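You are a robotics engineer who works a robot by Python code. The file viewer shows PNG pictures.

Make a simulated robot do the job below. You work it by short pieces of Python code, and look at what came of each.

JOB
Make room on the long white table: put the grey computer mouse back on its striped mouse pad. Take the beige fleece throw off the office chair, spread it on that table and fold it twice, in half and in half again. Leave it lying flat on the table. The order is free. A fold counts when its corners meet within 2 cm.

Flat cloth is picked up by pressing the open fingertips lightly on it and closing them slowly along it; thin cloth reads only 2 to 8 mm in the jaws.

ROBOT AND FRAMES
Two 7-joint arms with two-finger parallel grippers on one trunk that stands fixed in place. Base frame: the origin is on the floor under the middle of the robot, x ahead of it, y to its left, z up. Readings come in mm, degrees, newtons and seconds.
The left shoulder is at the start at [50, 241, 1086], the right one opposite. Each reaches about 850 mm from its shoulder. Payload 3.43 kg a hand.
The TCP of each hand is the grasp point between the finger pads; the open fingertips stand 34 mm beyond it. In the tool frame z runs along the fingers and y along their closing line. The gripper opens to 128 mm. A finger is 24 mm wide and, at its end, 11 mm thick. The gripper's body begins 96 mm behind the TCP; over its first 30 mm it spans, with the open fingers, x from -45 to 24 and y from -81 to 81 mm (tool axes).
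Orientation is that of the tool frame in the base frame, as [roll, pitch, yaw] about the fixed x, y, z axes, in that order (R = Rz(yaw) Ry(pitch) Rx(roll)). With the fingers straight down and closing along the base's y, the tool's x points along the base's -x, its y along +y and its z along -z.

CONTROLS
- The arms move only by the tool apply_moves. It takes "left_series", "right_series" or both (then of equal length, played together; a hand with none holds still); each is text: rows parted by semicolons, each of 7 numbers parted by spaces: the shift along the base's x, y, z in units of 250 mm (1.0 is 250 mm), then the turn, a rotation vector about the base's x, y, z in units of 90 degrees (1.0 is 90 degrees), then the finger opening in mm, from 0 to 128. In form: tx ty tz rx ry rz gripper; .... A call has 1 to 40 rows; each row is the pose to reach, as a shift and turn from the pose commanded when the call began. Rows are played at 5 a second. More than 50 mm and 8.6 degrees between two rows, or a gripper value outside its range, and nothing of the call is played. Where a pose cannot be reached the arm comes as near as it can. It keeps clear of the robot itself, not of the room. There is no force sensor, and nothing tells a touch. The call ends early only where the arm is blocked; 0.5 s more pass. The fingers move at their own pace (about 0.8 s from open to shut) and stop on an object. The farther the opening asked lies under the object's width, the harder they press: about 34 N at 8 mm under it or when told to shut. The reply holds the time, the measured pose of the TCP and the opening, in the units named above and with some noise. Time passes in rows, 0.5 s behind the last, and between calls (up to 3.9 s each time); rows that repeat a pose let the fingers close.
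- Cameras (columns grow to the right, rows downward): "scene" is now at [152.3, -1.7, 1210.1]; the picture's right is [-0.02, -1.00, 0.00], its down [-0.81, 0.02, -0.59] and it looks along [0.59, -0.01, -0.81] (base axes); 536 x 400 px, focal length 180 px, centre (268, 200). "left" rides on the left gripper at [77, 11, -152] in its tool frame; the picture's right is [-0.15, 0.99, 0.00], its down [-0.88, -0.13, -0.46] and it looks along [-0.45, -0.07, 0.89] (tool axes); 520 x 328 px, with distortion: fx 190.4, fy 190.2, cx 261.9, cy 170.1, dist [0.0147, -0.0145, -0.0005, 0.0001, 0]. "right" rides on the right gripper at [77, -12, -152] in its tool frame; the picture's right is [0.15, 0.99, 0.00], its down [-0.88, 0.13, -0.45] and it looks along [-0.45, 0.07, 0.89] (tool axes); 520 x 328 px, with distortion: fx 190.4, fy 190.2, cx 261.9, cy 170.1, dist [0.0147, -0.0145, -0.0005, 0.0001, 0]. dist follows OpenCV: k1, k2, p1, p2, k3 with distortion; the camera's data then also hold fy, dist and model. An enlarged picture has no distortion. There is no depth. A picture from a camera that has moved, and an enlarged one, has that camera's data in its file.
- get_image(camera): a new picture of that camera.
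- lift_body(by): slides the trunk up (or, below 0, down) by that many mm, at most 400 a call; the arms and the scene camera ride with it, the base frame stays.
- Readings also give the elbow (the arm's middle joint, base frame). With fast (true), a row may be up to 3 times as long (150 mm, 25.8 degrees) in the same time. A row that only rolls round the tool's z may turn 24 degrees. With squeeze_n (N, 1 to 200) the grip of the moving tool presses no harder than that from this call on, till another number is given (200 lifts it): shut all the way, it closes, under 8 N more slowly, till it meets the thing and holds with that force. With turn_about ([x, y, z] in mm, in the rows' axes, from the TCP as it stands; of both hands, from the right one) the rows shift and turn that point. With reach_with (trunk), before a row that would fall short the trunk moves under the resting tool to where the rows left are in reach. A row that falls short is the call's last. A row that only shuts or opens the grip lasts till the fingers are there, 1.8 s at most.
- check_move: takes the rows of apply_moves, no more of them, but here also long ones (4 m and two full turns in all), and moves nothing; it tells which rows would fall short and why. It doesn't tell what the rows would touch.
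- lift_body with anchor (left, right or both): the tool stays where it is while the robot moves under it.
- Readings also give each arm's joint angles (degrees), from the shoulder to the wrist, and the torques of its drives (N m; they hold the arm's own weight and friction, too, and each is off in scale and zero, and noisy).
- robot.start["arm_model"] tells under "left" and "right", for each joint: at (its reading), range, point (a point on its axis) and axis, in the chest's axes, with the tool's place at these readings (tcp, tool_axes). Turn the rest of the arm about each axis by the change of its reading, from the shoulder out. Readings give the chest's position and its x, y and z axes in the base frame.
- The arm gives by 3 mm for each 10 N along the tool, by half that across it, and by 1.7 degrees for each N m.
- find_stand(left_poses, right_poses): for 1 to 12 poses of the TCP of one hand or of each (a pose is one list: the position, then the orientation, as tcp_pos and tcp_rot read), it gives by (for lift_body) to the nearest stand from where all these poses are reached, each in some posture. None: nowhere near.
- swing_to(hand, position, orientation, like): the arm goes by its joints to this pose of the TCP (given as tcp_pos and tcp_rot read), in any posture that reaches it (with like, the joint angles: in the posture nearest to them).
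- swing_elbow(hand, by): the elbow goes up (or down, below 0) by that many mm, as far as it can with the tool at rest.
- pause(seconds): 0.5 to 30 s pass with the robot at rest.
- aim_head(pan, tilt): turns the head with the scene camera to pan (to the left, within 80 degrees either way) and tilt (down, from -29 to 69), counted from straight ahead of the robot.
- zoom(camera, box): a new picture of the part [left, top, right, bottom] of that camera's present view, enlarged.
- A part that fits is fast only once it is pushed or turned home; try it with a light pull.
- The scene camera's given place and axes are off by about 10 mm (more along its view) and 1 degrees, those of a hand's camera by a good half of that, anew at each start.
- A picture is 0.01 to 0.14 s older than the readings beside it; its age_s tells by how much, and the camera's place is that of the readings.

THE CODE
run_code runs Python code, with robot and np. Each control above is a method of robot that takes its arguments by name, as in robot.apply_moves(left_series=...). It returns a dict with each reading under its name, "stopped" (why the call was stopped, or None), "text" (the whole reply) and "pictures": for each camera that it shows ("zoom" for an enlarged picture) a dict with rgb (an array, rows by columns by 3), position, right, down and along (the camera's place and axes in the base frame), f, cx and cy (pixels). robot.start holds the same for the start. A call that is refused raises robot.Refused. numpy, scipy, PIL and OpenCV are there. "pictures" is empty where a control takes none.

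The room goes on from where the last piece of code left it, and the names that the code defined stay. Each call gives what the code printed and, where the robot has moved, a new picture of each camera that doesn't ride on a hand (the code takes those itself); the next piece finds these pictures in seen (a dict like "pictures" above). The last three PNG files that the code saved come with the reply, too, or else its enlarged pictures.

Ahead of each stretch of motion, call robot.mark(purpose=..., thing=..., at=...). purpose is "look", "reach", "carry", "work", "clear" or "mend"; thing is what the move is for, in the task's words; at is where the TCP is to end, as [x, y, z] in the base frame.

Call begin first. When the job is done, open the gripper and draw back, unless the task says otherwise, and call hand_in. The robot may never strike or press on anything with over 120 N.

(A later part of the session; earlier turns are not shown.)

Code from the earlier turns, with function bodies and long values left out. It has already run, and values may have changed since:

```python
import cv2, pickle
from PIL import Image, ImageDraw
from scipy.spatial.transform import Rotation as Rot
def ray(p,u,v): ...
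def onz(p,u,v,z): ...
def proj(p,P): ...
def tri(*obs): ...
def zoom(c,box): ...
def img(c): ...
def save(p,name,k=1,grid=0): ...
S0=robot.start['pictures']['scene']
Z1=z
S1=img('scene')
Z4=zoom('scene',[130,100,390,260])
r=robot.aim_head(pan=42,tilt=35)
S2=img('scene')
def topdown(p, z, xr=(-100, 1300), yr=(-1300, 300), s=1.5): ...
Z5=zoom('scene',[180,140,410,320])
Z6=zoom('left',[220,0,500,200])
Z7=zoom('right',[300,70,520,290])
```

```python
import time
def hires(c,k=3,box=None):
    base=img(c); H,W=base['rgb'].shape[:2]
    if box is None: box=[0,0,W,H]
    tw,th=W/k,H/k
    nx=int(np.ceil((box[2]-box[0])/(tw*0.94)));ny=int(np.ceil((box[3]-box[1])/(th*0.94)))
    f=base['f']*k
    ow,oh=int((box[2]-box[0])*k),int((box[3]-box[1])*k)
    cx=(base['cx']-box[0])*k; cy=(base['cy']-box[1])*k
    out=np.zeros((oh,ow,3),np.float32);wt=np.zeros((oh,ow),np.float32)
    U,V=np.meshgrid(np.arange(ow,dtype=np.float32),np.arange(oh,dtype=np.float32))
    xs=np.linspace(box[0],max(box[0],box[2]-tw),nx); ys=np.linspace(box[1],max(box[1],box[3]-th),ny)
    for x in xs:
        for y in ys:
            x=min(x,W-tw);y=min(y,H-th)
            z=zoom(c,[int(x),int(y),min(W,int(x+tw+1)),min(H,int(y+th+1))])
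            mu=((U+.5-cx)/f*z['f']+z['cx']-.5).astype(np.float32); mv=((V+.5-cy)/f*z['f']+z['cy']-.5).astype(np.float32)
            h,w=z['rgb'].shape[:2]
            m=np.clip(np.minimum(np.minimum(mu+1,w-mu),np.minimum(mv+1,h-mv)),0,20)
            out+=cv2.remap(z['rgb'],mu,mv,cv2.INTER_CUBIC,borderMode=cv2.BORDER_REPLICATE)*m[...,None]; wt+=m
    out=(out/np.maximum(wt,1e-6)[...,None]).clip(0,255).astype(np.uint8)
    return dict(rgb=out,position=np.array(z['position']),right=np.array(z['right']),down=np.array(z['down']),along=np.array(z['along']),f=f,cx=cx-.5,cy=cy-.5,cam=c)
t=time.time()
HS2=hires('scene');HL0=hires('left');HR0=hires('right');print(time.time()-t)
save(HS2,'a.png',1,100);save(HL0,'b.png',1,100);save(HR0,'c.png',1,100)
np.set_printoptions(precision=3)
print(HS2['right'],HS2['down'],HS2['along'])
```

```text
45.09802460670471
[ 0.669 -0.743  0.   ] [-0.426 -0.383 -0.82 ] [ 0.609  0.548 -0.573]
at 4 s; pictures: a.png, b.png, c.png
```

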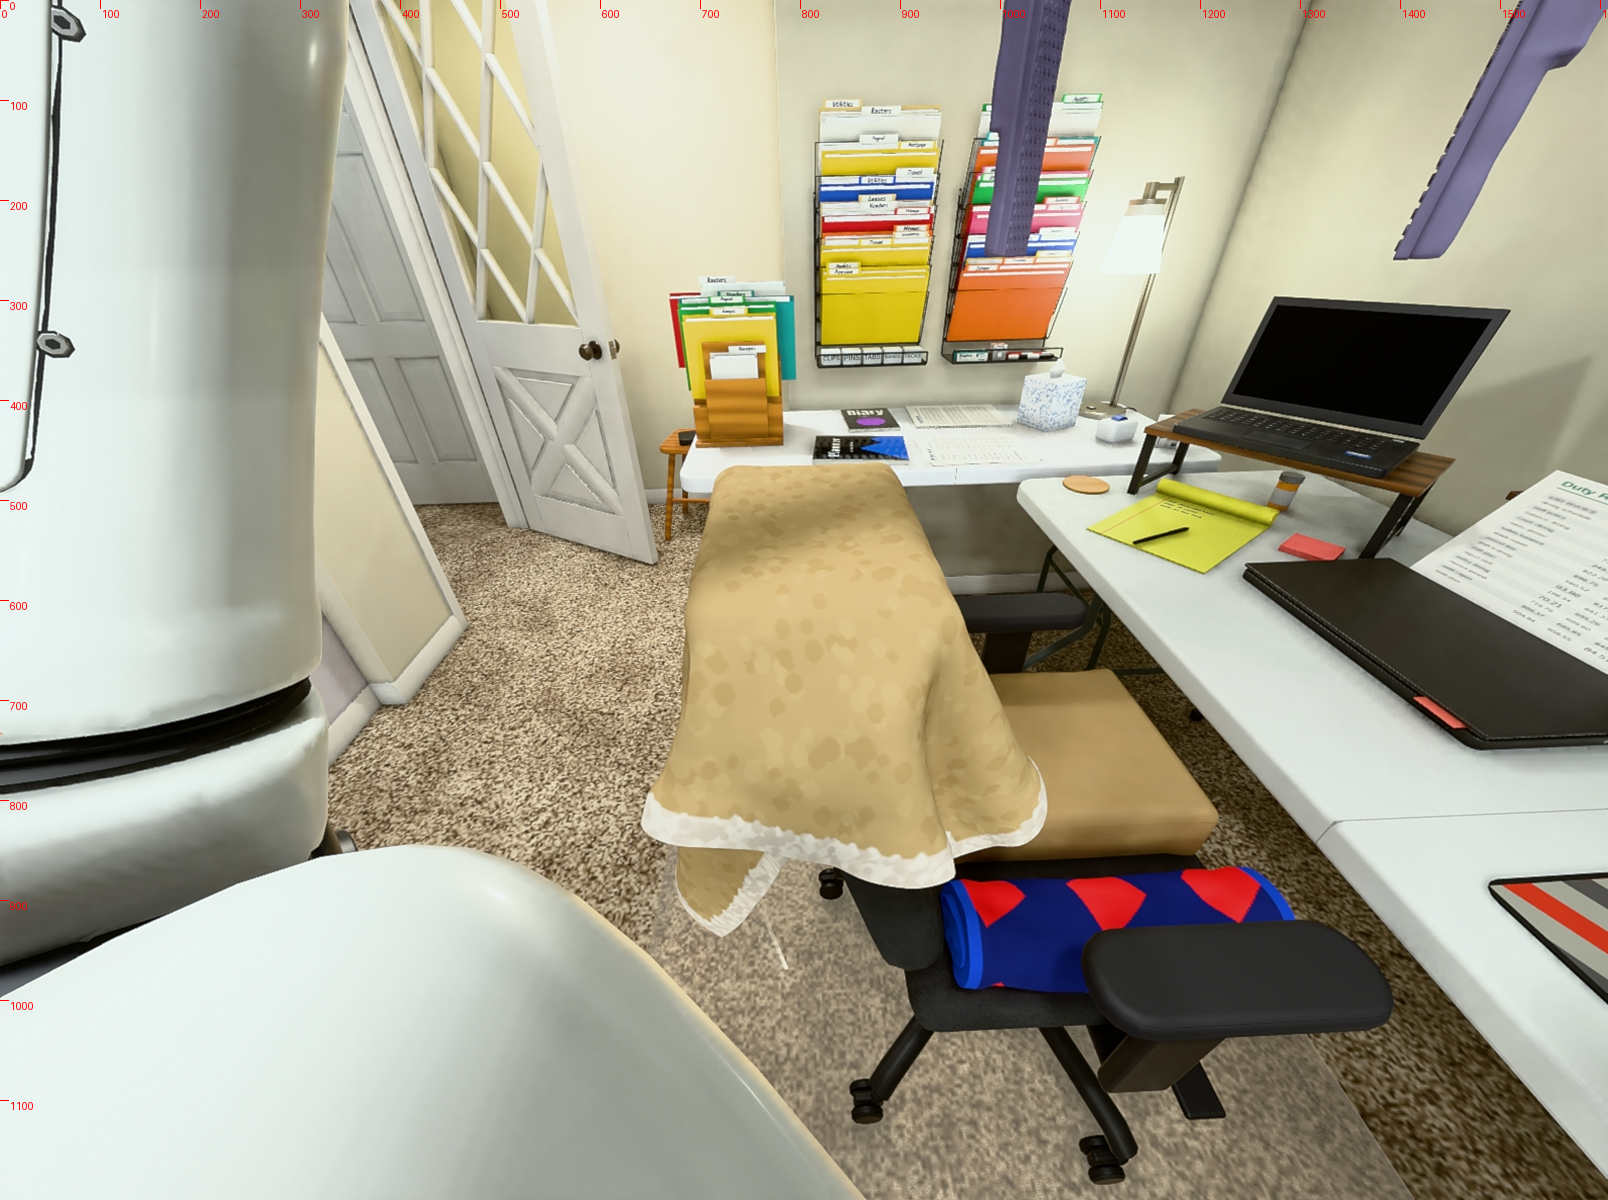

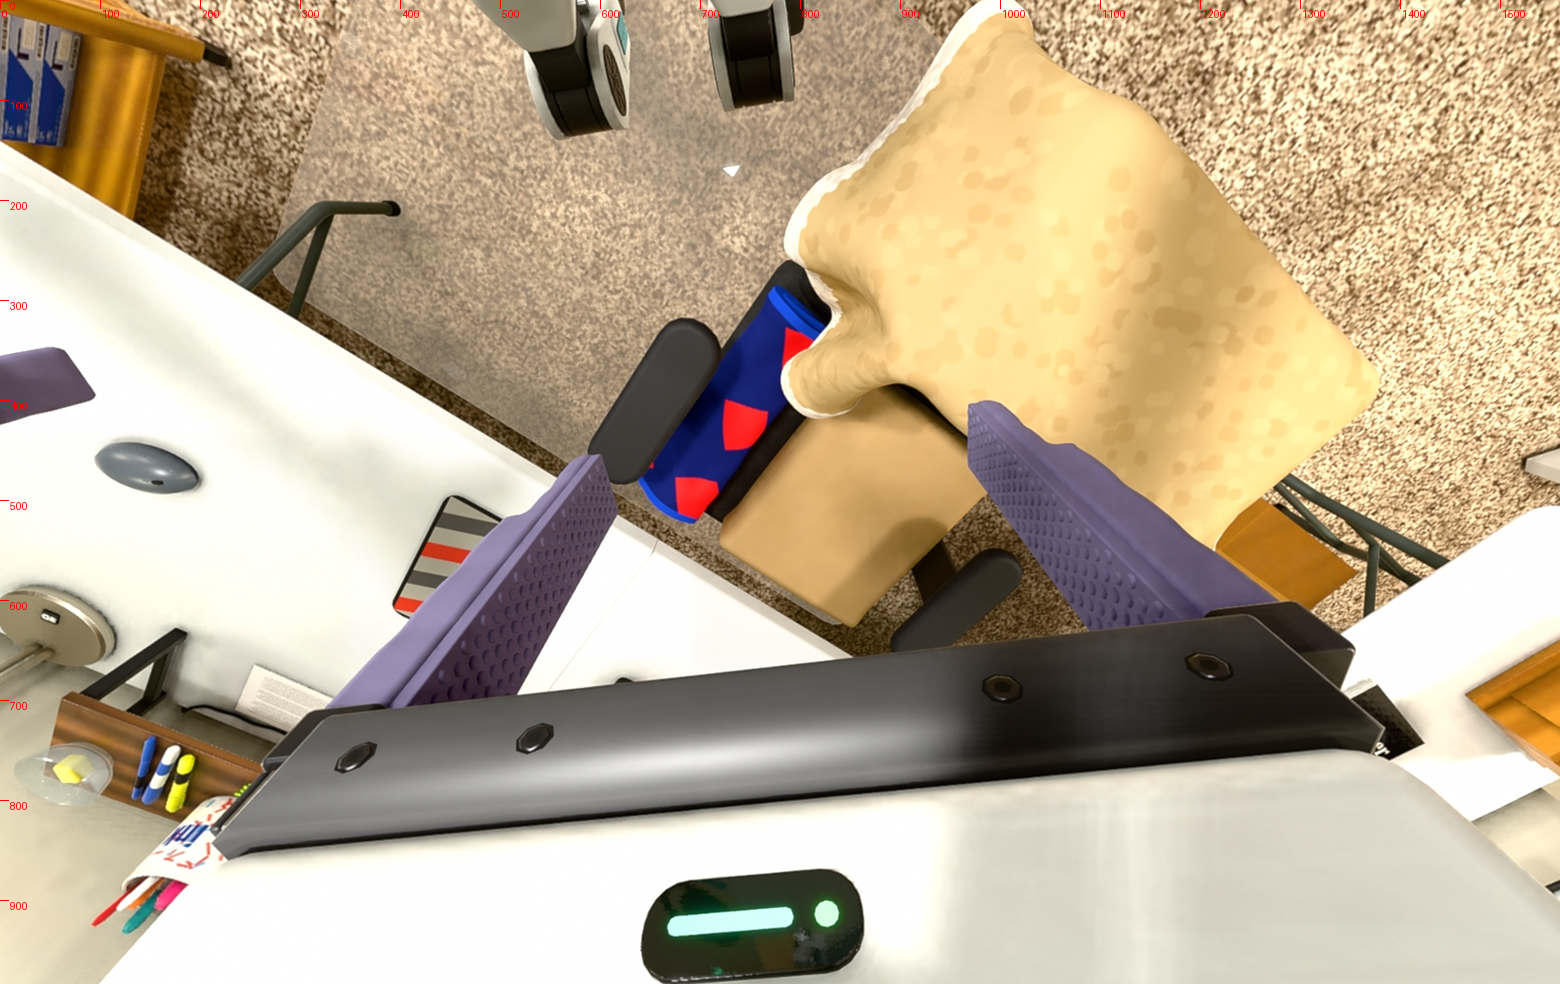

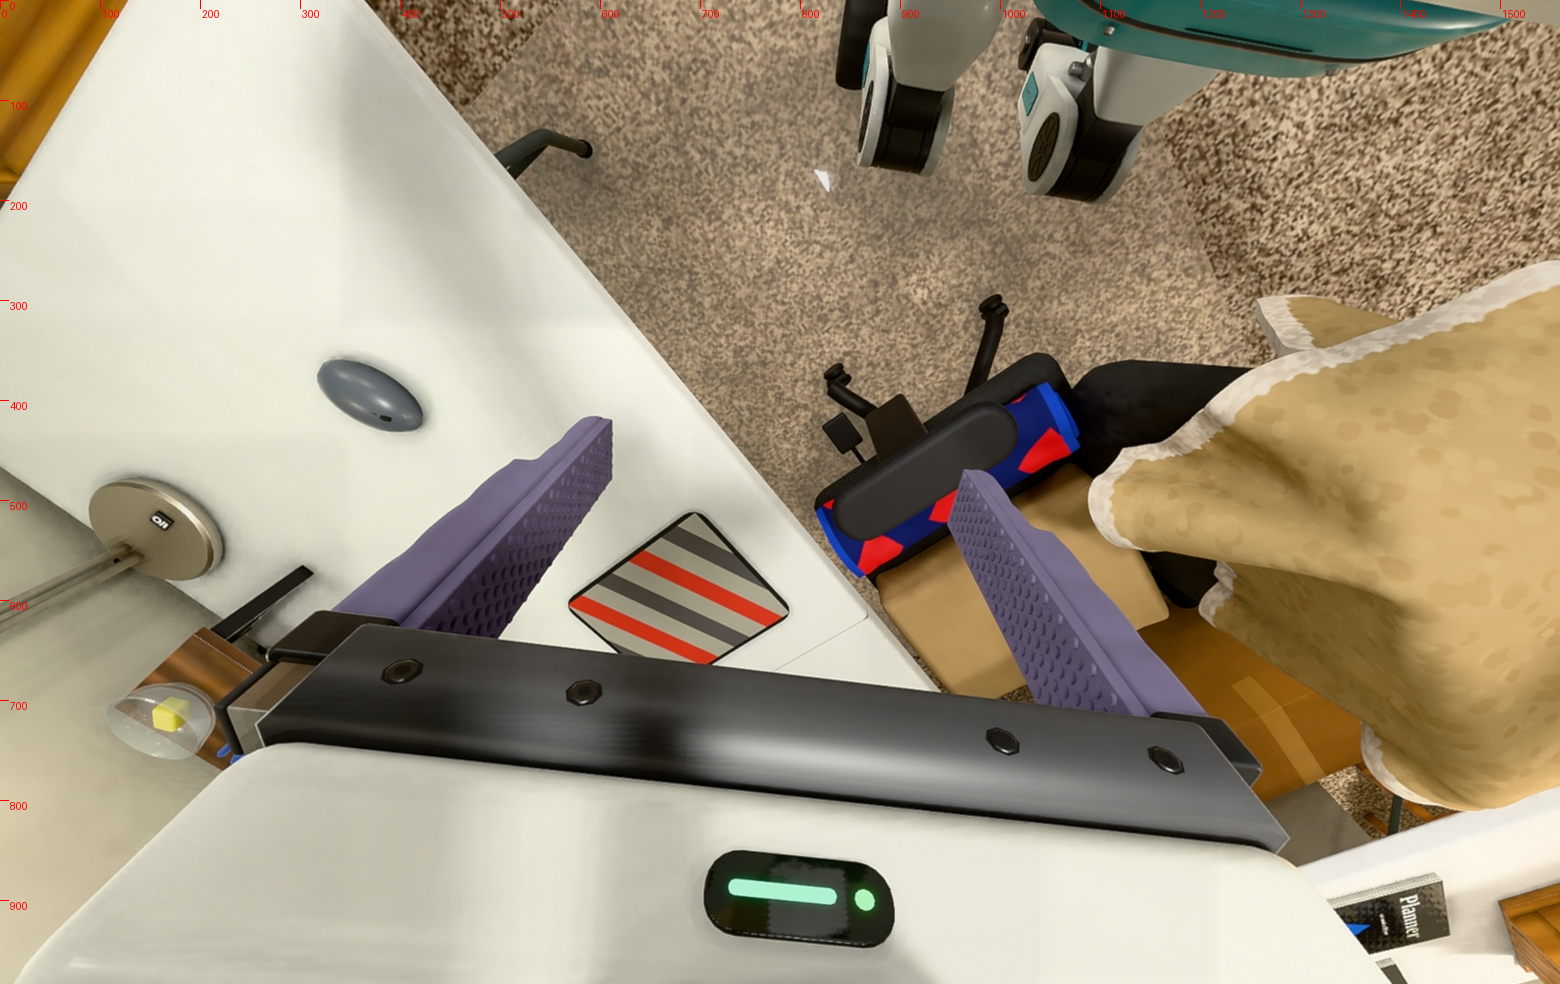

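```python
def Rof(rot): return Rot.from_euler('xyz',rot,degrees=True).as_matrix()
Lp0=np.array([419.5,136.4,1267.5]);LR0=Rof([-180,0.1,-179.8]);Rp0=np.array([360.8,-254.5,1197.6]);RR0=Rof([180,.2,179.9])
for nm,p,P,R in(('L own',HL0,Lp0,LR0),('R own',HR0,Rp0,RR0),('S2 L',HS2,Lp0,LR0),('S1 R',S1,Rp0,RR0),('L sees R',HL0,Rp0,RR0)):
    print(nm)
    for sy in(-1,1):
        print('  ',[ (sx,sy*yy,np.round(proj(p,P+R@np.array([sx*12,sy*yy,34])),1).tolist()) for sx in(-1,1) for yy in (64,75)])
def crop(p,box,k,name,pts=None,grid=20):
    im=Image.fromarray(p['rgb']).crop(box); im=im.resize((int(im.width*k),int(im.height*k)),Image.BICUBIC); d=ImageDraw.Draw(im)
    for x in range(int(np.ceil(box[0]/grid))*grid,box[2],grid):
        X=(x-box[0]+.5)*k; d.line([(X,0),(X,8)],fill=(255,0,0)); d.text((X+2,8),str(x),fill=(255,0,0))
    for y in range(int(np.ceil(box[1]/grid))*grid,box[3],grid):
        Y=(y-box[1]+.5)*k; d.line([(0,Y),(8,Y)],fill=(255,0,0)); d.text((10,Y),str(y),fill=(255,0,0))
    if pts is not None:
        for u,v in pts:
            X=(u-box[0]+.5)*k;Y=(v-box[1]+.5)*k; d.ellipse([X-3,Y-3,X+3,Y+3],outline=(0,255,0))
    if name: im.save(name)
    return im
def tips(P,R,w=64): return np.array([P+R@np.array([sx*12,sy*yy,34]) for sy in(-1,1) for sx in(-1,1) for yy in (w,w+11)])
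crop(HL0,(520,360,1060,560),2.8,'a.png',proj(HL0,tips(Lp0,LR0)))
crop(HR0,(520,380,1060,580),2.8,'b.png',proj(HR0,tips(Rp0,RR0)))
crop(HS2,(950,180,1490,300),2.8,'c.png',proj(HS2,tips(Lp0,LR0)))
```

```text
L own
   [(-1, -64, [622.1, 522.0]), (-1, -75, [593.4, 525.8]), (1, -64, [603.2, 462.6]), (1, -75, [573.1, 466.9])]
   [(-1, 64, [971.2, 475.2]), (-1, 75, [1002.7, 471.0]), (1, 64, [971.1, 410.4]), (1, 75, [1004.3, 405.7])]
R own
   [(-1, -64, [603.0, 477.9]), (-1, -75, [571.7, 473.7]), (1, -64, [603.3, 413.4]), (1, -75, [570.2, 408.8])]
   [(-1, 64, [951.2, 524.2]), (-1, 75, [979.8, 528.0]), (1, 64, [970.1, 464.9]), (1, 75, [1000.2, 469.2])]
S2 L
   [(-1, -64, [1361.6, 247.1]), (-1, -75, [1405.9, 248.0]), (1, -64, [1359.0, 249.4]), (1, -75, [1407.2, 250.4])]
   [(-1, 64, [1002.1, 240.4]), (-1, 75, [980.3, 240.0]), (1, 64, [978.0, 241.6]), (1, 75, [955.5, 241.1])]
S1 R
   [(-1, -64, [227.2, 73.9]), (-1, -75, [232.0, 72.7]), (1, -64, [238.6, 75.9]), (1, -75, [243.3, 74.6])]
   [(-1, 64, [150.0, 92.6]), (-1, 75, [140.7, 94.9]), (1, 64, [161.8, 96.2]), (1, 75, [152.5, 98.7])]
L sees R
   [(-1, -64, [-165.8, 448.8]), (-1, -75, [-185.9, 451.9]), (1, -64, [-212.2, 400.4]), (1, -75, [-233.0, 403.7])]
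   [(-1, 64, [76.4, 411.9]), (-1, 75, [97.9, 408.7]), (1, 64, [38.6, 360.3]), (1, 75, [61.0, 356.7])]
at 4 s; pictures: a.png, b.png, c.png
```

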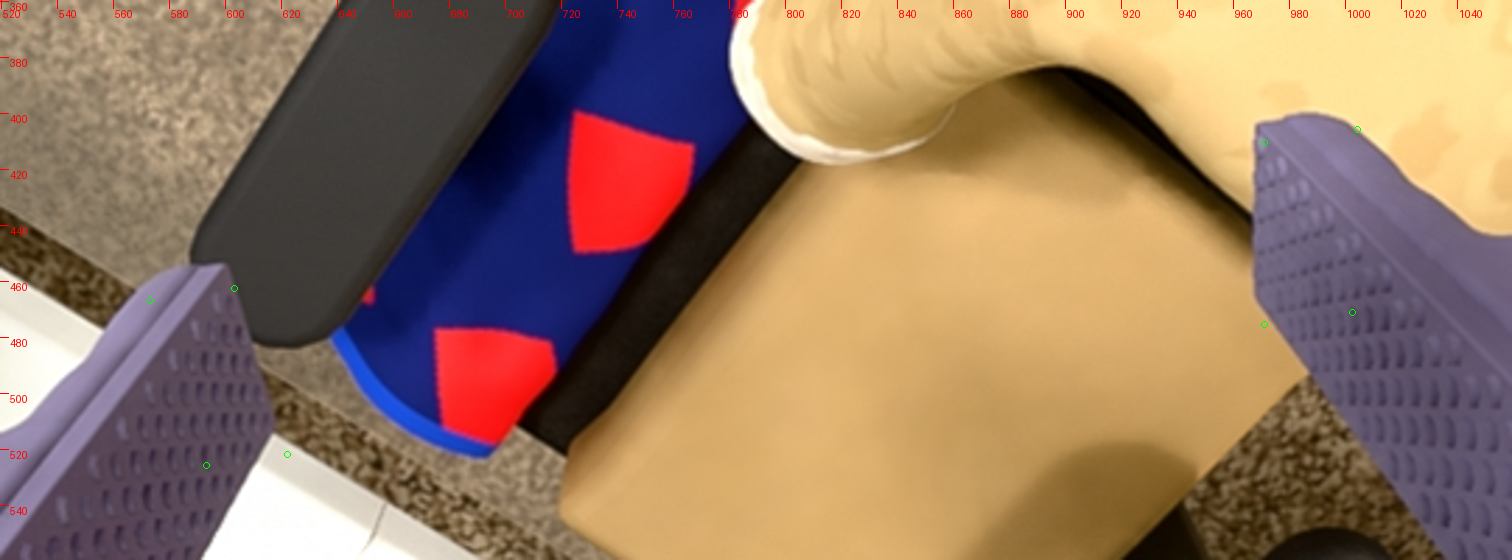

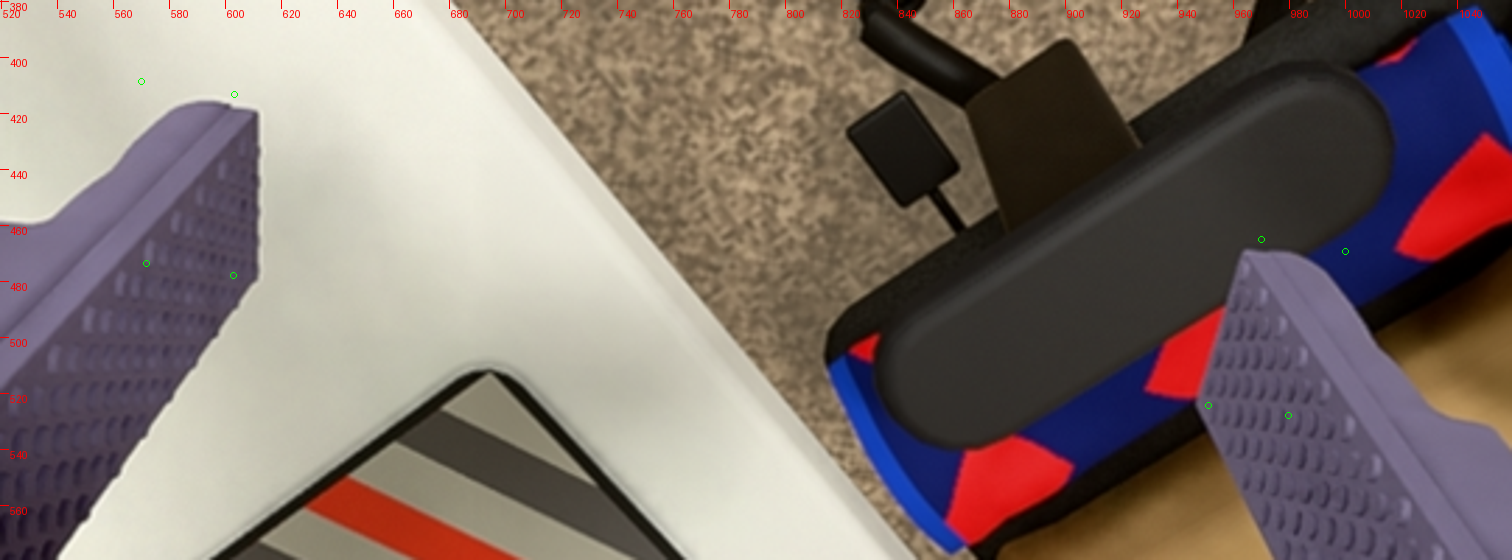

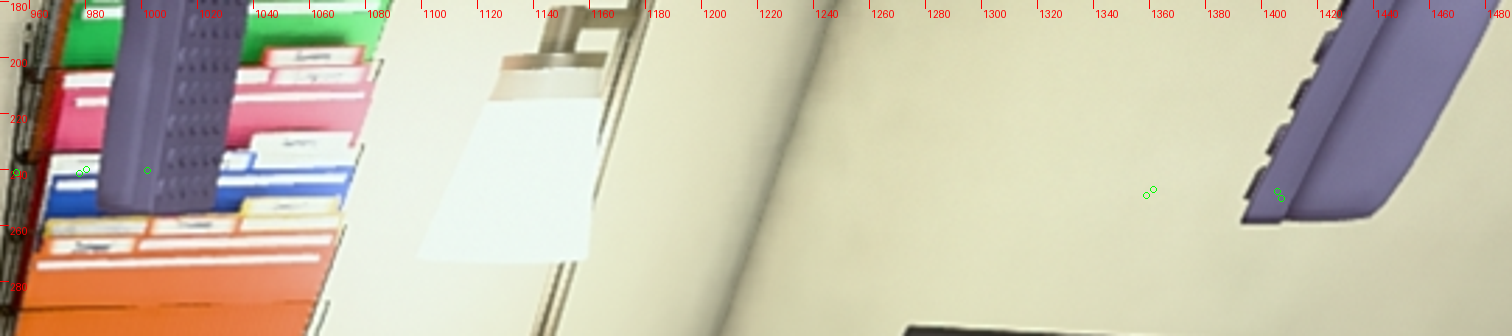

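```python
def warpz(p,z,xr,yr,s):
    xs=np.arange(xr[1],xr[0],-s); ys=np.arange(yr[1],yr[0],-s)
    X,Y=np.meshgrid(xs,ys,indexing='ij'); P=np.stack([X,Y,np.full_like(X,z,dtype=float)],-1).astype(float)
    uv=proj(p,P).astype(np.float32)
    bad=((P-np.array(p['position']))@np.array(p['along']))<=50
    uv[bad]=-10
    return cv2.remap(p['rgb'],uv[...,0],uv[...,1],cv2.INTER_CUBIC)
def hp(im,s1=1.2,s2=6):
    g=cv2.cvtColor(im,cv2.COLOR_RGB2GRAY).astype(np.float32); return cv2.GaussianBlur(g,(0,0),s1)-cv2.GaussianBlur(g,(0,0),s2)
def planematch(a,b,z,xr,yr,s=3,T=20,Sr=25,step=35,thr=0.55):
    A=hp(warpz(a,z,xr,yr,s));B=hp(warpz(b,z,xr,yr,s));out=[]
    for i in range(T+Sr,A.shape[0]-T-Sr,step):
        for j in range(T+Sr,A.shape[1]-T-Sr,step):
            t=A[i-T:i+T+1,j-T:j+T+1]
            if t.std()<1.5: continue
            m=cv2.matchTemplate(B[i-T-Sr:i+T+Sr+1,j-T-Sr:j+T+Sr+1],t,cv2.TM_CCOEFF_NORMED)
            k=np.unravel_index(m.argmax(),m.shape)
            if m.max()<thr or min(k)==0 or max(k)==2*Sr: continue
            m2=m.copy(); m2[max(0,k[0]-4):k[0]+5,max(0,k[1]-4):k[1]+5]=0
            if m2.max()>0.6*m.max(): continue
            def sub(a,b,c): return .5*(a-c)/(a-2*b+c)
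            di=k[0]-Sr+sub(m[k[0]-1,k[1]],m[k],m[k[0]+1,k[1]]); dj=k[1]-Sr+sub(m[k[0],k[1]-1],m[k],m[k[0],k[1]+1])
            Pa=np.array([xr[1]-i*s,yr[1]-j*s,z]);Pb=Pa+np.array([-di*s,-dj*s,0])
            out.append((proj(a,Pa),proj(b,Pb),Pa,Pb,m.max()))
    return out
S0['cam']='scene';S1['cam']='scene';Z1['cam']='scene';Z4['cam']='scene'
FM=[]
for a,b,n in((HL0,HR0,'LR'),(HL0,HS2,'LS2'),(HR0,HS2,'RS2'),(HL0,S0,'LS0'),(HR0,S0,'RS0'),(HR0,S1,'RS1'),(HL0,S1,'LS1')):
    m=planematch(a,b,0,(-500,1300),(-1100,1800),thr=0.45)
    print(n,len(m), np.median([x[3]-x[2] for x in m],0) if m else None)
    FM+= [(a,b,x) for x in m]
crop(S1,(130,50,270,120),10,'a.png',proj(S1,tips(Rp0,RR0)),10)
```

```text
LR 43 [15.092 21.912  0.   ]
LS2 41 [ 31.625 -57.436   0.   ]
RS2 10 [ 20.805 -61.522   0.   ]
LS0 38 [ -0.821 -39.77    0.   ]
RS0 37 [-14.219 -59.214   0.   ]
RS1 7 [-39.231 -37.772   0.   ]
LS1 3 [-46.038  -9.004   0.   ]
at 4 s; pictures: a.png
```

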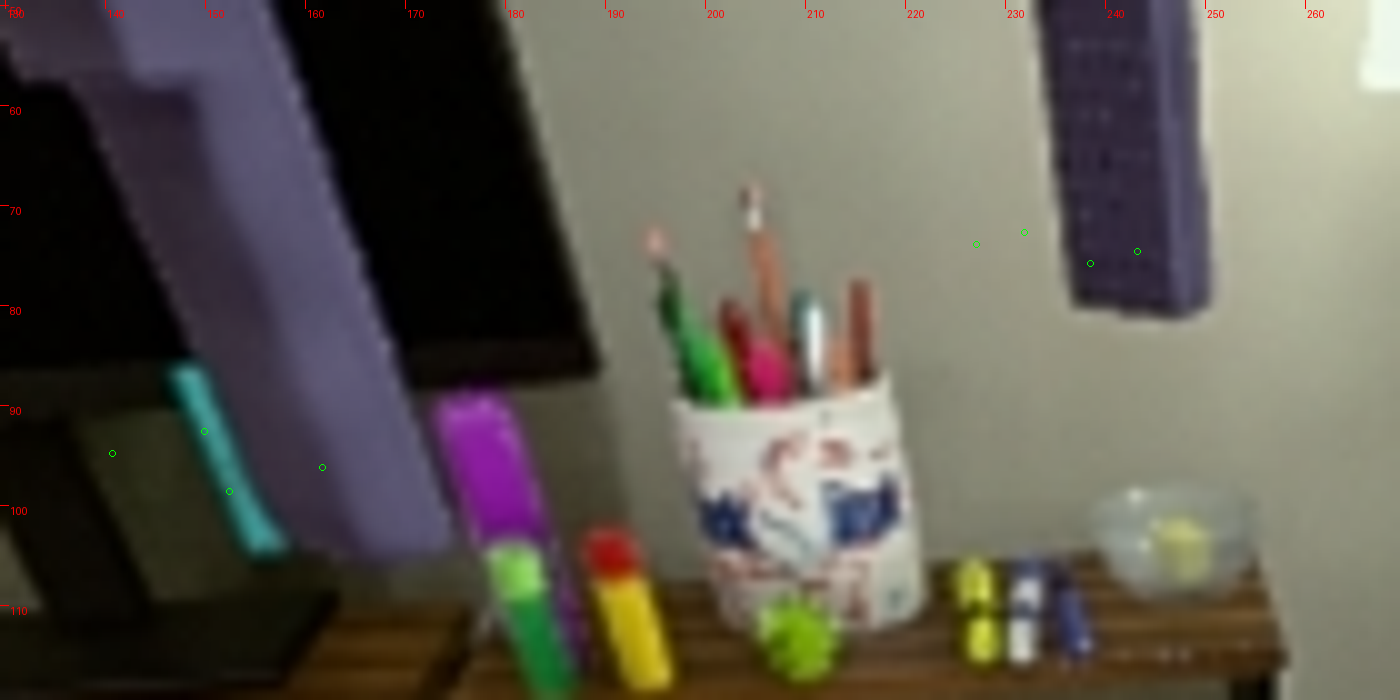

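```python
from scipy.optimize import least_squares
CAL={c:np.zeros(6) for c in('scene','left','right')}
def cor(p,cal=None,raw=False):
    c=(cal or CAL)[p['cam']]
    q=dict(p); M=np.stack([p['right'],p['down'],p['along']],1).astype(float)
    u,s_,vt=np.linalg.svd(M);M=u@vt
    q['position']=np.array(p['position'],float)+M@c[:3]
    M2=M@Rot.from_rotvec(np.radians(c[3:])).as_matrix()
    q['right'],q['down'],q['along']=M2[:,0],M2[:,1],M2[:,2]
    return q
for p in(S0,S1,Z1,Z4):
    if not p.get('idx'): p['cx']-=.5;p['cy']-=.5;p['idx']=True
# (FM for S0,S1 used the old centre: shift is in pixel coordinates only, so remains valid)
def tp(P,R,sx,sy): return P+R@np.array([sx*11.3,sy*63.5,34])
KNOWN=[(HL0,tp(Lp0,LR0,1,-1),(599,454)),(HL0,tp(Lp0,LR0,-1,-1),(617,513)),(HL0,tp(Lp0,LR0,1,1),(968.5,404)),(HL0,tp(Lp0,LR0,-1,1),(968,465)),
(HR0,tp(Rp0,RR0,1,-1),(611.5,419.5)),(HR0,tp(Rp0,RR0,-1,-1),(611.5,478)),(HR0,tp(Rp0,RR0,1,1),(964,469)),(HR0,tp(Rp0,RR0,-1,1),(947,523)),
(HS2,tp(Lp0,LR0,1,1),(1004,255)),(HS2,tp(Lp0,LR0,-1,1),(1026,255)),(HS2,tp(Lp0,LR0,1,-1),(1394,259)),
(S1,tp(Rp0,RR0,-1,-1),(236.7,79.7)),(S1,tp(Rp0,RR0,1,-1),(247,81.3)),(S1,tp(Rp0,RR0,1,1),(174.7,104))]
TR=[ [(Z1,148,169),(HR0,694,513),(HL0,453,495),(Z4,168,242)],
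 [(Z1,205,103),(HR0,568,604),(HL0,393,607),(Z4,174,174.5)],
 [(Z1,46,118),(HR0,790,611),(Z4,63.5,256),(HS2,1489,882)],
 [(Z1,416,189),(HR0,385,418),(HL0,157,482),(Z4,302,160.5)],
 [(Z1,516,110),(HR0,161,520),(HL0,50,617),(Z4,309.5,99)],
 [(HS2,1336,822),(HR0,866,616),(HL0,657,540),(Z4,9,296.5)],
 [(HS2,1067,883),(HL0,724,399)],
]
TR=TR[:6]
def resid(x,verbose=False):
    cal={'scene':x[0:6],'left':x[6:12],'right':x[12:18]}; zf=x[18]
    cache={}
    def C(p):
        if id(p) not in cache: cache[id(p)]=cor(p,cal)
        return cache[id(p)]
    r=[]
    r+=list(x[0:6]/[7,7,10,.7,.7,.7])+list(x[6:12]/[4,4,5,.4,.4,.4])+list(x[12:18]/[4,4,5,.4,.4,.4])+[(zf-3)/5]
    rk=[]
    for p,P,uv in KNOWN:
        q=C(p); d=np.linalg.norm(P-q['position']); e=(proj(q,P)-uv)/q['f']*d; rk+=list(e/0.8)
    rf=[]
    for a,b,m in FM:
        Pa=onz(C(a),*m[0],zf); Pb=onz(C(b),*m[1],zf); rf+=list((Pa-Pb)[:2]/5)
    rt=[]
    for t in TR:
        X,_=tri(*[(C(p),u,v) for p,u,v in t])
        for p,u,v in t:
            q=C(p); rt+=list((proj(q,X)-(u,v))/q['f']*np.linalg.norm(X-q['position'])/1.5)
        if verbose: print(X,_)
    if verbose: print('known',np.round(np.array(rk)*.8,1));print('floor med',np.median(np.abs(rf))*5)
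    return np.array(r+rk+rf+rt)
sol=least_squares(resid,np.zeros(19),loss='soft_l1')
np.set_printoptions(precision=2)
print(sol.x); resid(sol.x,True)
CAL={'scene':sol.x[0:6],'left':sol.x[6:12],'right':sol.x[12:18]}
```

```text
[-8.53 -2.36 -5.03  0.39 -1.48  0.53 -0.51  3.38 -1.    0.01  0.26 -0.16  2.43  1.14 -8.49  0.35 -0.72  0.01 11.51]
[ 607.54 -336.71  740.88] [1.7, 0.7, 2.4, 0.4]
[ 766.45 -493.78  742.9 ] [1.2, 1.0, 0.8, 2.5]
[ 735.42 -200.18  745.19] [0.7, 2.0, 1.3, 2.4]
[ 524.88 -668.59  773.14] [0.3, 0.1, 0.2, 0.1]
[ 700.42 -968.82  761.57] [0.4, 1.3, 1.3, 1.1]
[724.62 -94.52 739.85] [3.4, 6.6, 14.0, 4.8]
known [ 2.1  0.2  2.  -0.9 -0.3 -0.  -0.1  0.   0.7  0.3  0.6  0.1 -0.8 -0.2 -0.6 -0.2  1.6 -0.4  1.5 -1.8 -1.2 -0.9 -0.2  0.2  0.4  0.3  2.9 -0.2]
floor med 0.6163709821030352
at 4 s; pictures: none, as the robot has not moved
```

```python
TR=TR[:5]
sol=least_squares(resid,sol.x,loss='soft_l1');print(sol.x); resid(sol.x,True)
CAL={'scene':sol.x[0:6],'left':sol.x[6:12],'right':sol.x[12:18]}
def feat(p,s1=1.0,s2=7):
    rgb=p['rgb'].astype(np.float32)+5
    g=np.log(rgb[...,2])*1.0+np.log(rgb[...,1])*.5
    return cv2.GaussianBlur(g,(0,0),s1)-cv2.GaussianBlur(g,(0,0),s2)
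def sweep(ref,others,box,dr,nd=160,win=21,st=1):
    R=cor(ref);F=feat(ref)[box[1]:box[3],box[0]:box[2]]
    U,V=np.meshgrid(np.arange(box[0],box[2]),np.arange(box[1],box[3]))
    D=R['along']+((U-R['cx'])/R['f'])[...,None]*R['right']+((V-R['cy'])/R['f'])[...,None]*R['down']
    Fo=[(cor(o),np.clip(feat(o),-.06,.06)) for o in others];F=np.clip(F,-.06,.06)
    bl=lambda a:cv2.GaussianBlur(a,(0,0),win/3)
    mF=bl(F);vF=bl(F*F)-mF**2
    ds=1/np.linspace(1/dr[0],1/dr[1],nd);vol=[]
    for d in ds:
        P=R['position']+D*d;sc=[]
        for q,f in Fo:
            uv=proj(q,P).astype(np.float32);G=cv2.remap(f,uv[...,0],uv[...,1],cv2.INTER_LINEAR)
            mG=bl(G);sc.append((bl(F*G)-mF*mG)/np.sqrt((vF+1e-5)*(bl(G*G)-mG**2+1e-5)))
        vol.append(np.mean(np.clip(sc,0,1)**2,0))
    vol=np.array(vol);k=vol.argmax(0)
    return R['position']+D*ds[k][...,None],vol.max(0)
box=(620,440,1070,950)
P,sc=sweep(HS2,[HL0,HR0],box,(250,900),nd=220,win=21)
import matplotlib; matplotlib.use('Agg'); import matplotlib.pyplot as plt
fig,ax=plt.subplots(1,3,figsize=(18,7))
ax[0].imshow(HS2['rgb'][box[1]:box[3],box[0]:box[2]]);im=ax[1].imshow(np.where(sc>.15,P[...,2],np.nan),vmin=700,vmax=1100,cmap='turbo');plt.colorbar(im);ax[2].imshow(sc)
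plt.tight_layout();plt.savefig('a.png',dpi=90);plt.close()
```

```text
[-8.48 -2.72 -4.81  0.36 -1.47  0.53 -0.1   3.36 -0.4   0.04  0.23 -0.16  2.39  1.25 -8.22  0.38 -0.72  0.02 12.98]
[ 607.32 -336.65  740.83] [1.8, 0.7, 2.7, 0.5]
[ 766.14 -493.67  742.76] [1.3, 1.0, 1.0, 2.6]
[ 735.14 -200.23  745.28] [0.8, 2.1, 1.5, 2.6]
[ 524.62 -668.27  773.21] [0.4, 0.2, 0.3, 0.2]
[ 700.03 -968.35  761.53] [0.6, 1.3, 1.3, 1.2]
known [ 1.6  0.2  1.5 -0.7 -0.4  0.  -0.2  0.1  0.7  0.3  0.5  0.1 -0.7 -0.2 -0.5 -0.2  1.7 -0.3  1.6 -1.8 -0.8 -0.7 -0.3  0.2  0.2  0.3  2.6 -0.1]
floor med 0.6438332934961294
Traceback (most recent call last):
  File "code11", line 27, in <module>
    import matplotlib; matplotlib.use('Agg'); import matplotlib.pyplot as plt
    ^^^^^^^^^^^^^^^^^
ModuleNotFoundError: No module named 'matplotlib'
at 4 s; pictures: none, as the robot has not moved
```

```python
def showz(ref,box,P,sc,name,lo=700,hi=1100,thr=.15,k=1.6,step=40):
    z=((P[...,2]-lo)/(hi-lo)*255).clip(0,255).astype(np.uint8)
    c=cv2.applyColorMap(z,cv2.COLORMAP_TURBO)[...,::-1].copy();c[sc<thr]=0
    a=np.concatenate([ref['rgb'][box[1]:box[3],box[0]:box[2]],c],1)
    im=Image.fromarray(a);im=im.resize((int(im.width*k),int(im.height*k)));d=ImageDraw.Draw(im)
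    for i in range(step//2,P.shape[0],step):
        for j in range(step//2,P.shape[1],step):
            if sc[i,j]>thr:
                d.ellipse([j*k-2,i*k-2,j*k+2,i*k+2],fill=(255,0,0));d.text((j*k+3,i*k-4),'%d\n%d\n%d'%tuple(P[i,j]),fill=(0,0,160))
    im.save(name)
showz(HS2,box,P,sc,'a.png')
box2=(770,0,1400,560)
P2,sc2=sweep(HL0,[HS2,HR0],box2,(300,800),nd=200,win=25)
showz(HL0,box2,P2,sc2,'b.png',k=1.3,step=50)
```

```text
at 4 s; pictures: a.png, b.png
```

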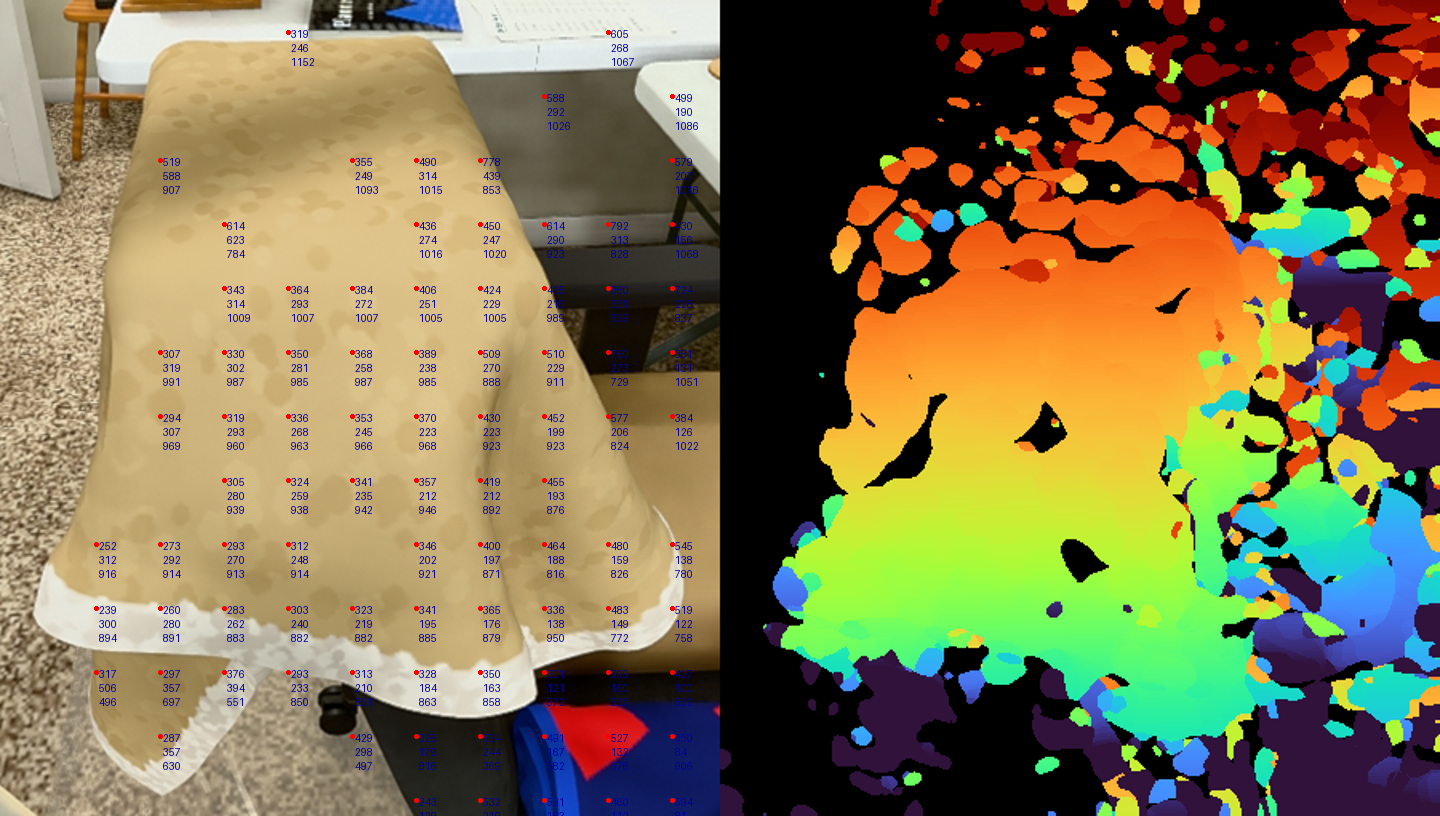

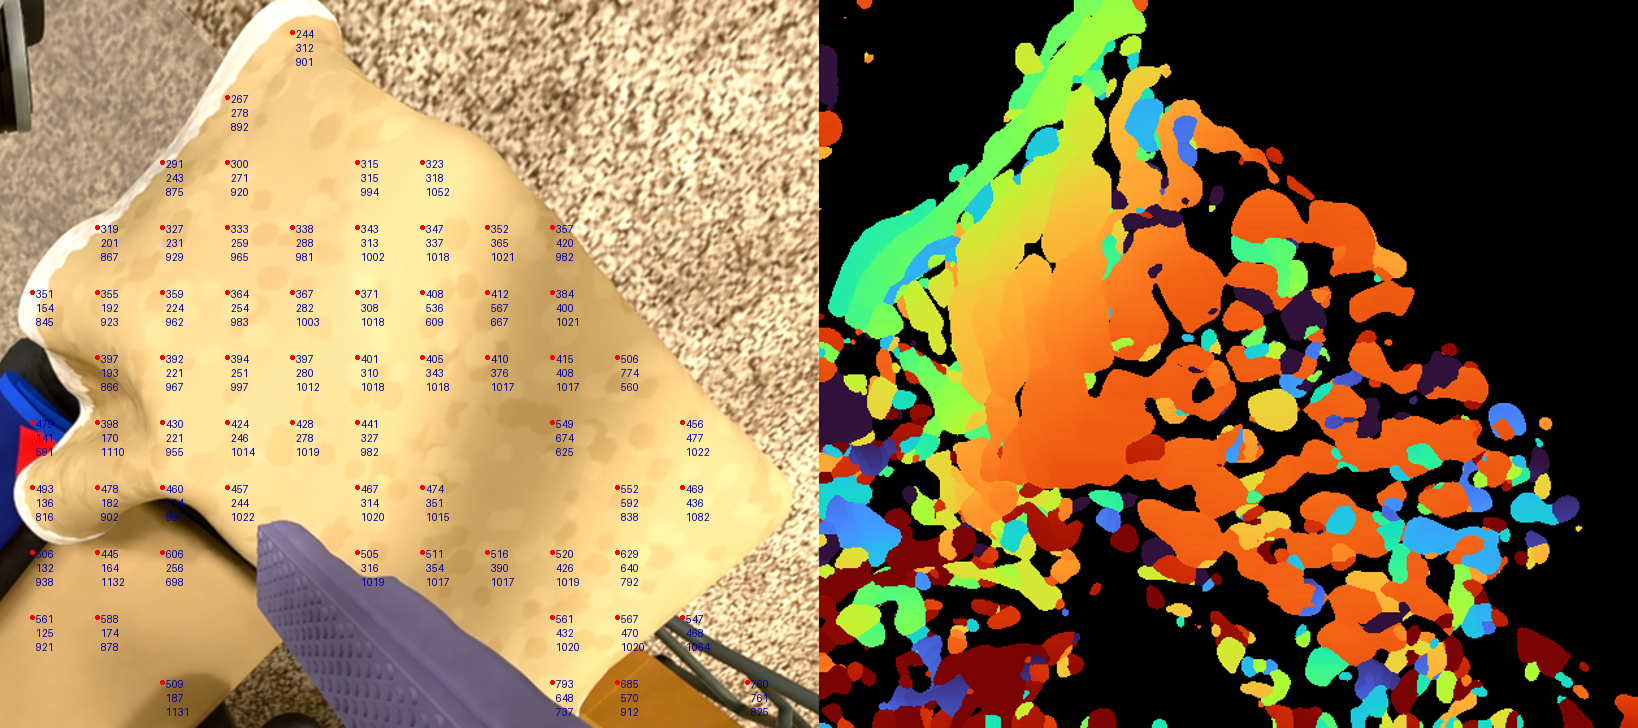

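```python
Z8=zoom('right',[350,150,500,290]); save(Z8,'a.png',2.5,50);Z8['cam']='right'
Z9=zoom('scene',[200,250,290,320]); save(Z9,'b.png',2,50);Z9['cam']='scene'
Z10=zoom('right',[400,70,520,145]); save(Z10,'c.png',2,50);Z10['cam']='right'
def T3(*o): return tri(*[(cor(p),u,v) for p,u,v in o])
print('A',T3((HS2,723,936),(HR0,1256,301)))
print('A trim in',T3((HS2,706,921),(HR0,1283,297)))
```

```text
A (array([285.19, 363.57, 541.82]), [1.0, 1.0])
A trim in (array([276.9 , 383.2 , 559.73]), [0.7, 0.7])
at 4 s; pictures: a.png, b.png, c.png
```

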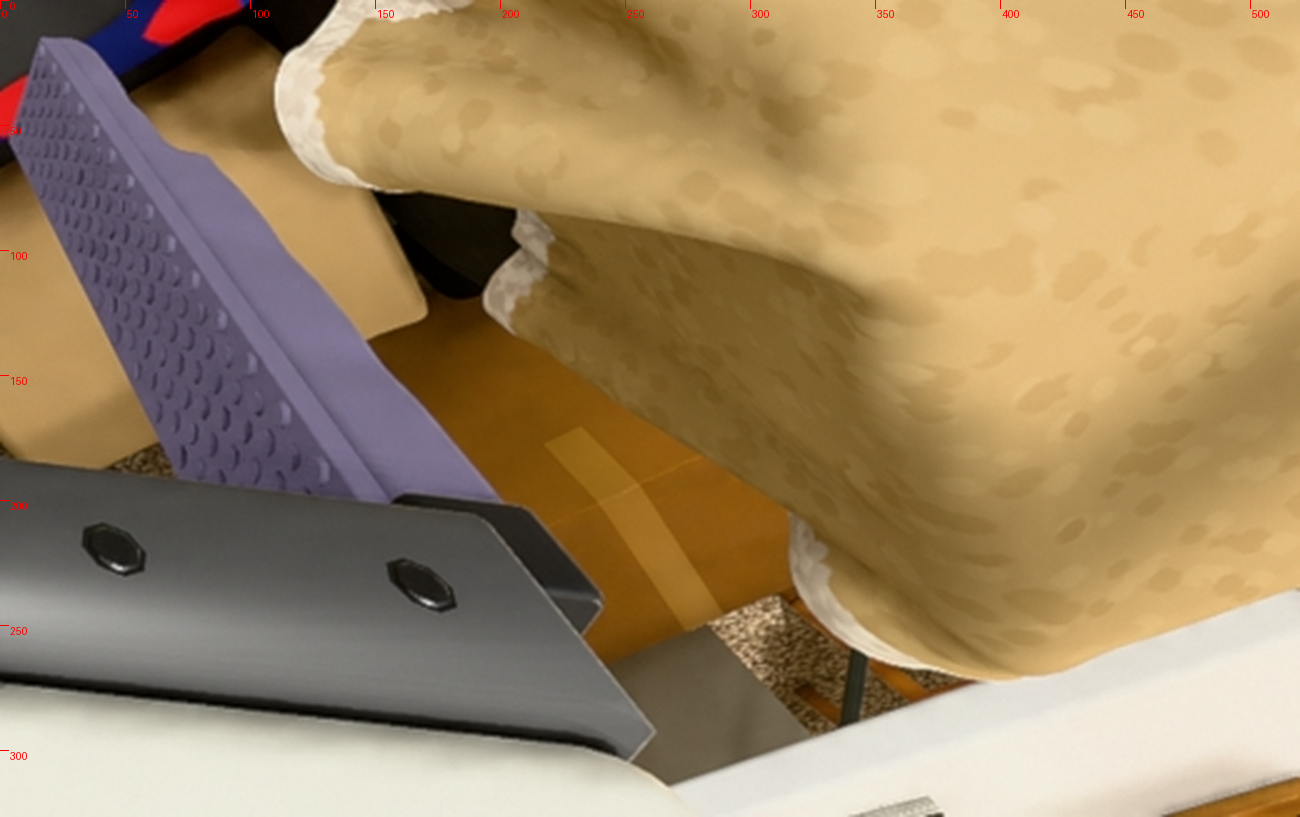

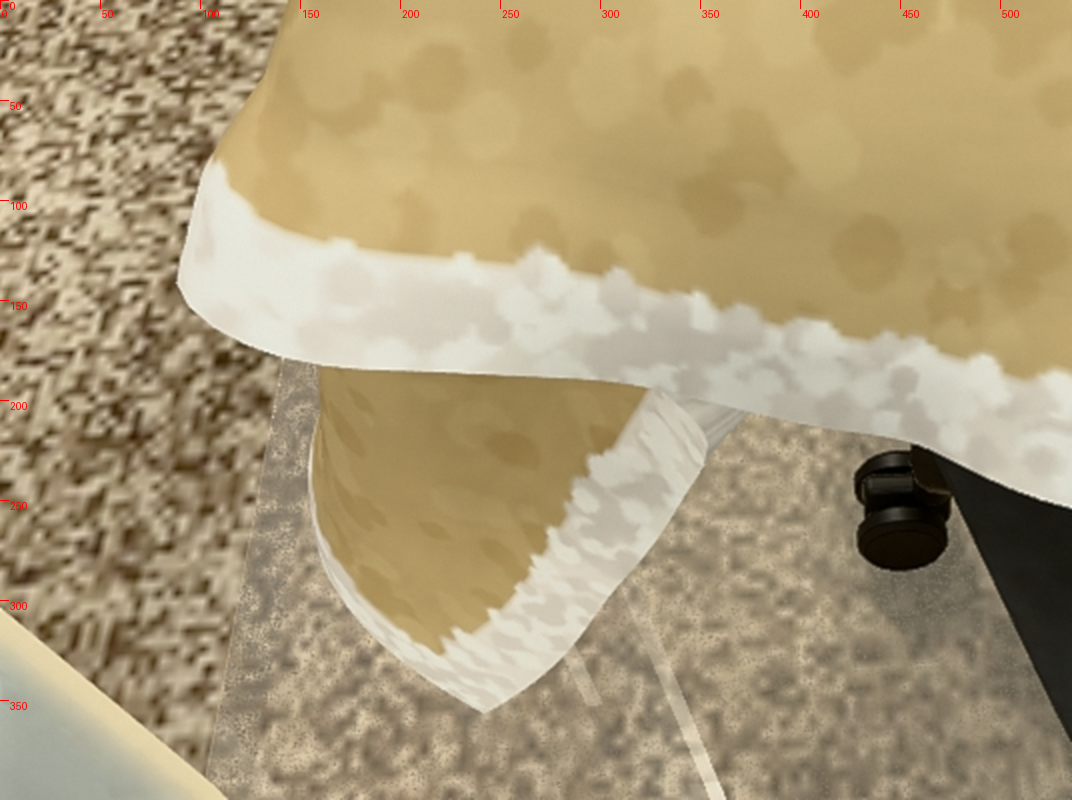

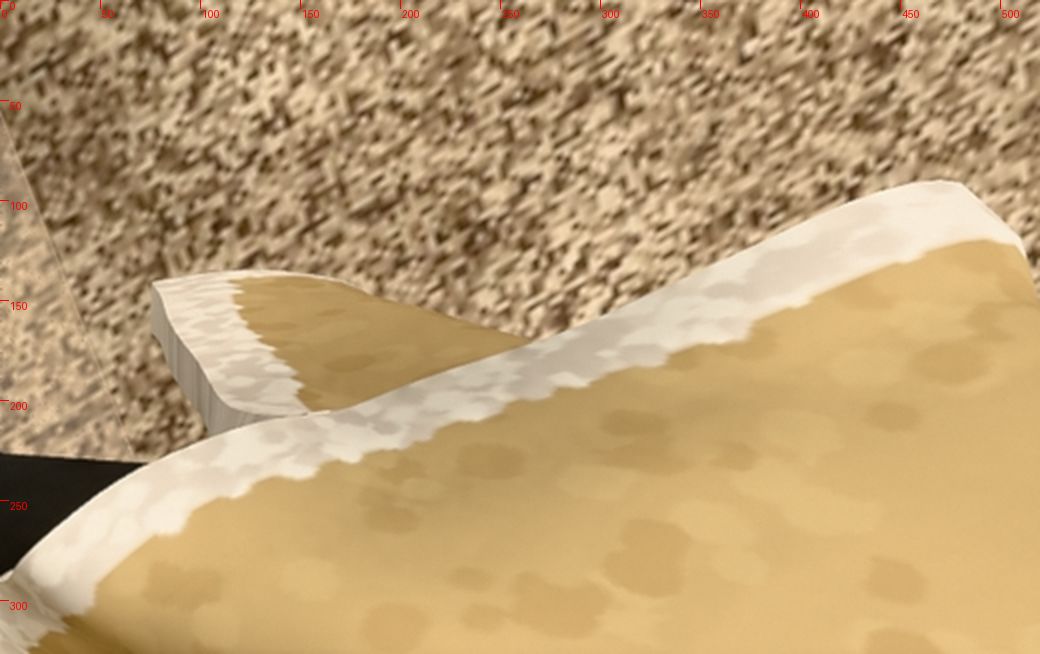

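```python
ZT=740
a=topdown(cor(HR0),ZT,(-100,1100),(-1300,100),1.2);a.save('a.png')
a=topdown(cor(Z4),ZT,(-100,1100),(-1300,100),1.2);a.save('b.png')
a=topdown(cor(HL0),1018,(100,800),(0,700),0.7);a.save('c.png')
```

```text
at 4 s; pictures: a.png, b.png, c.png
```

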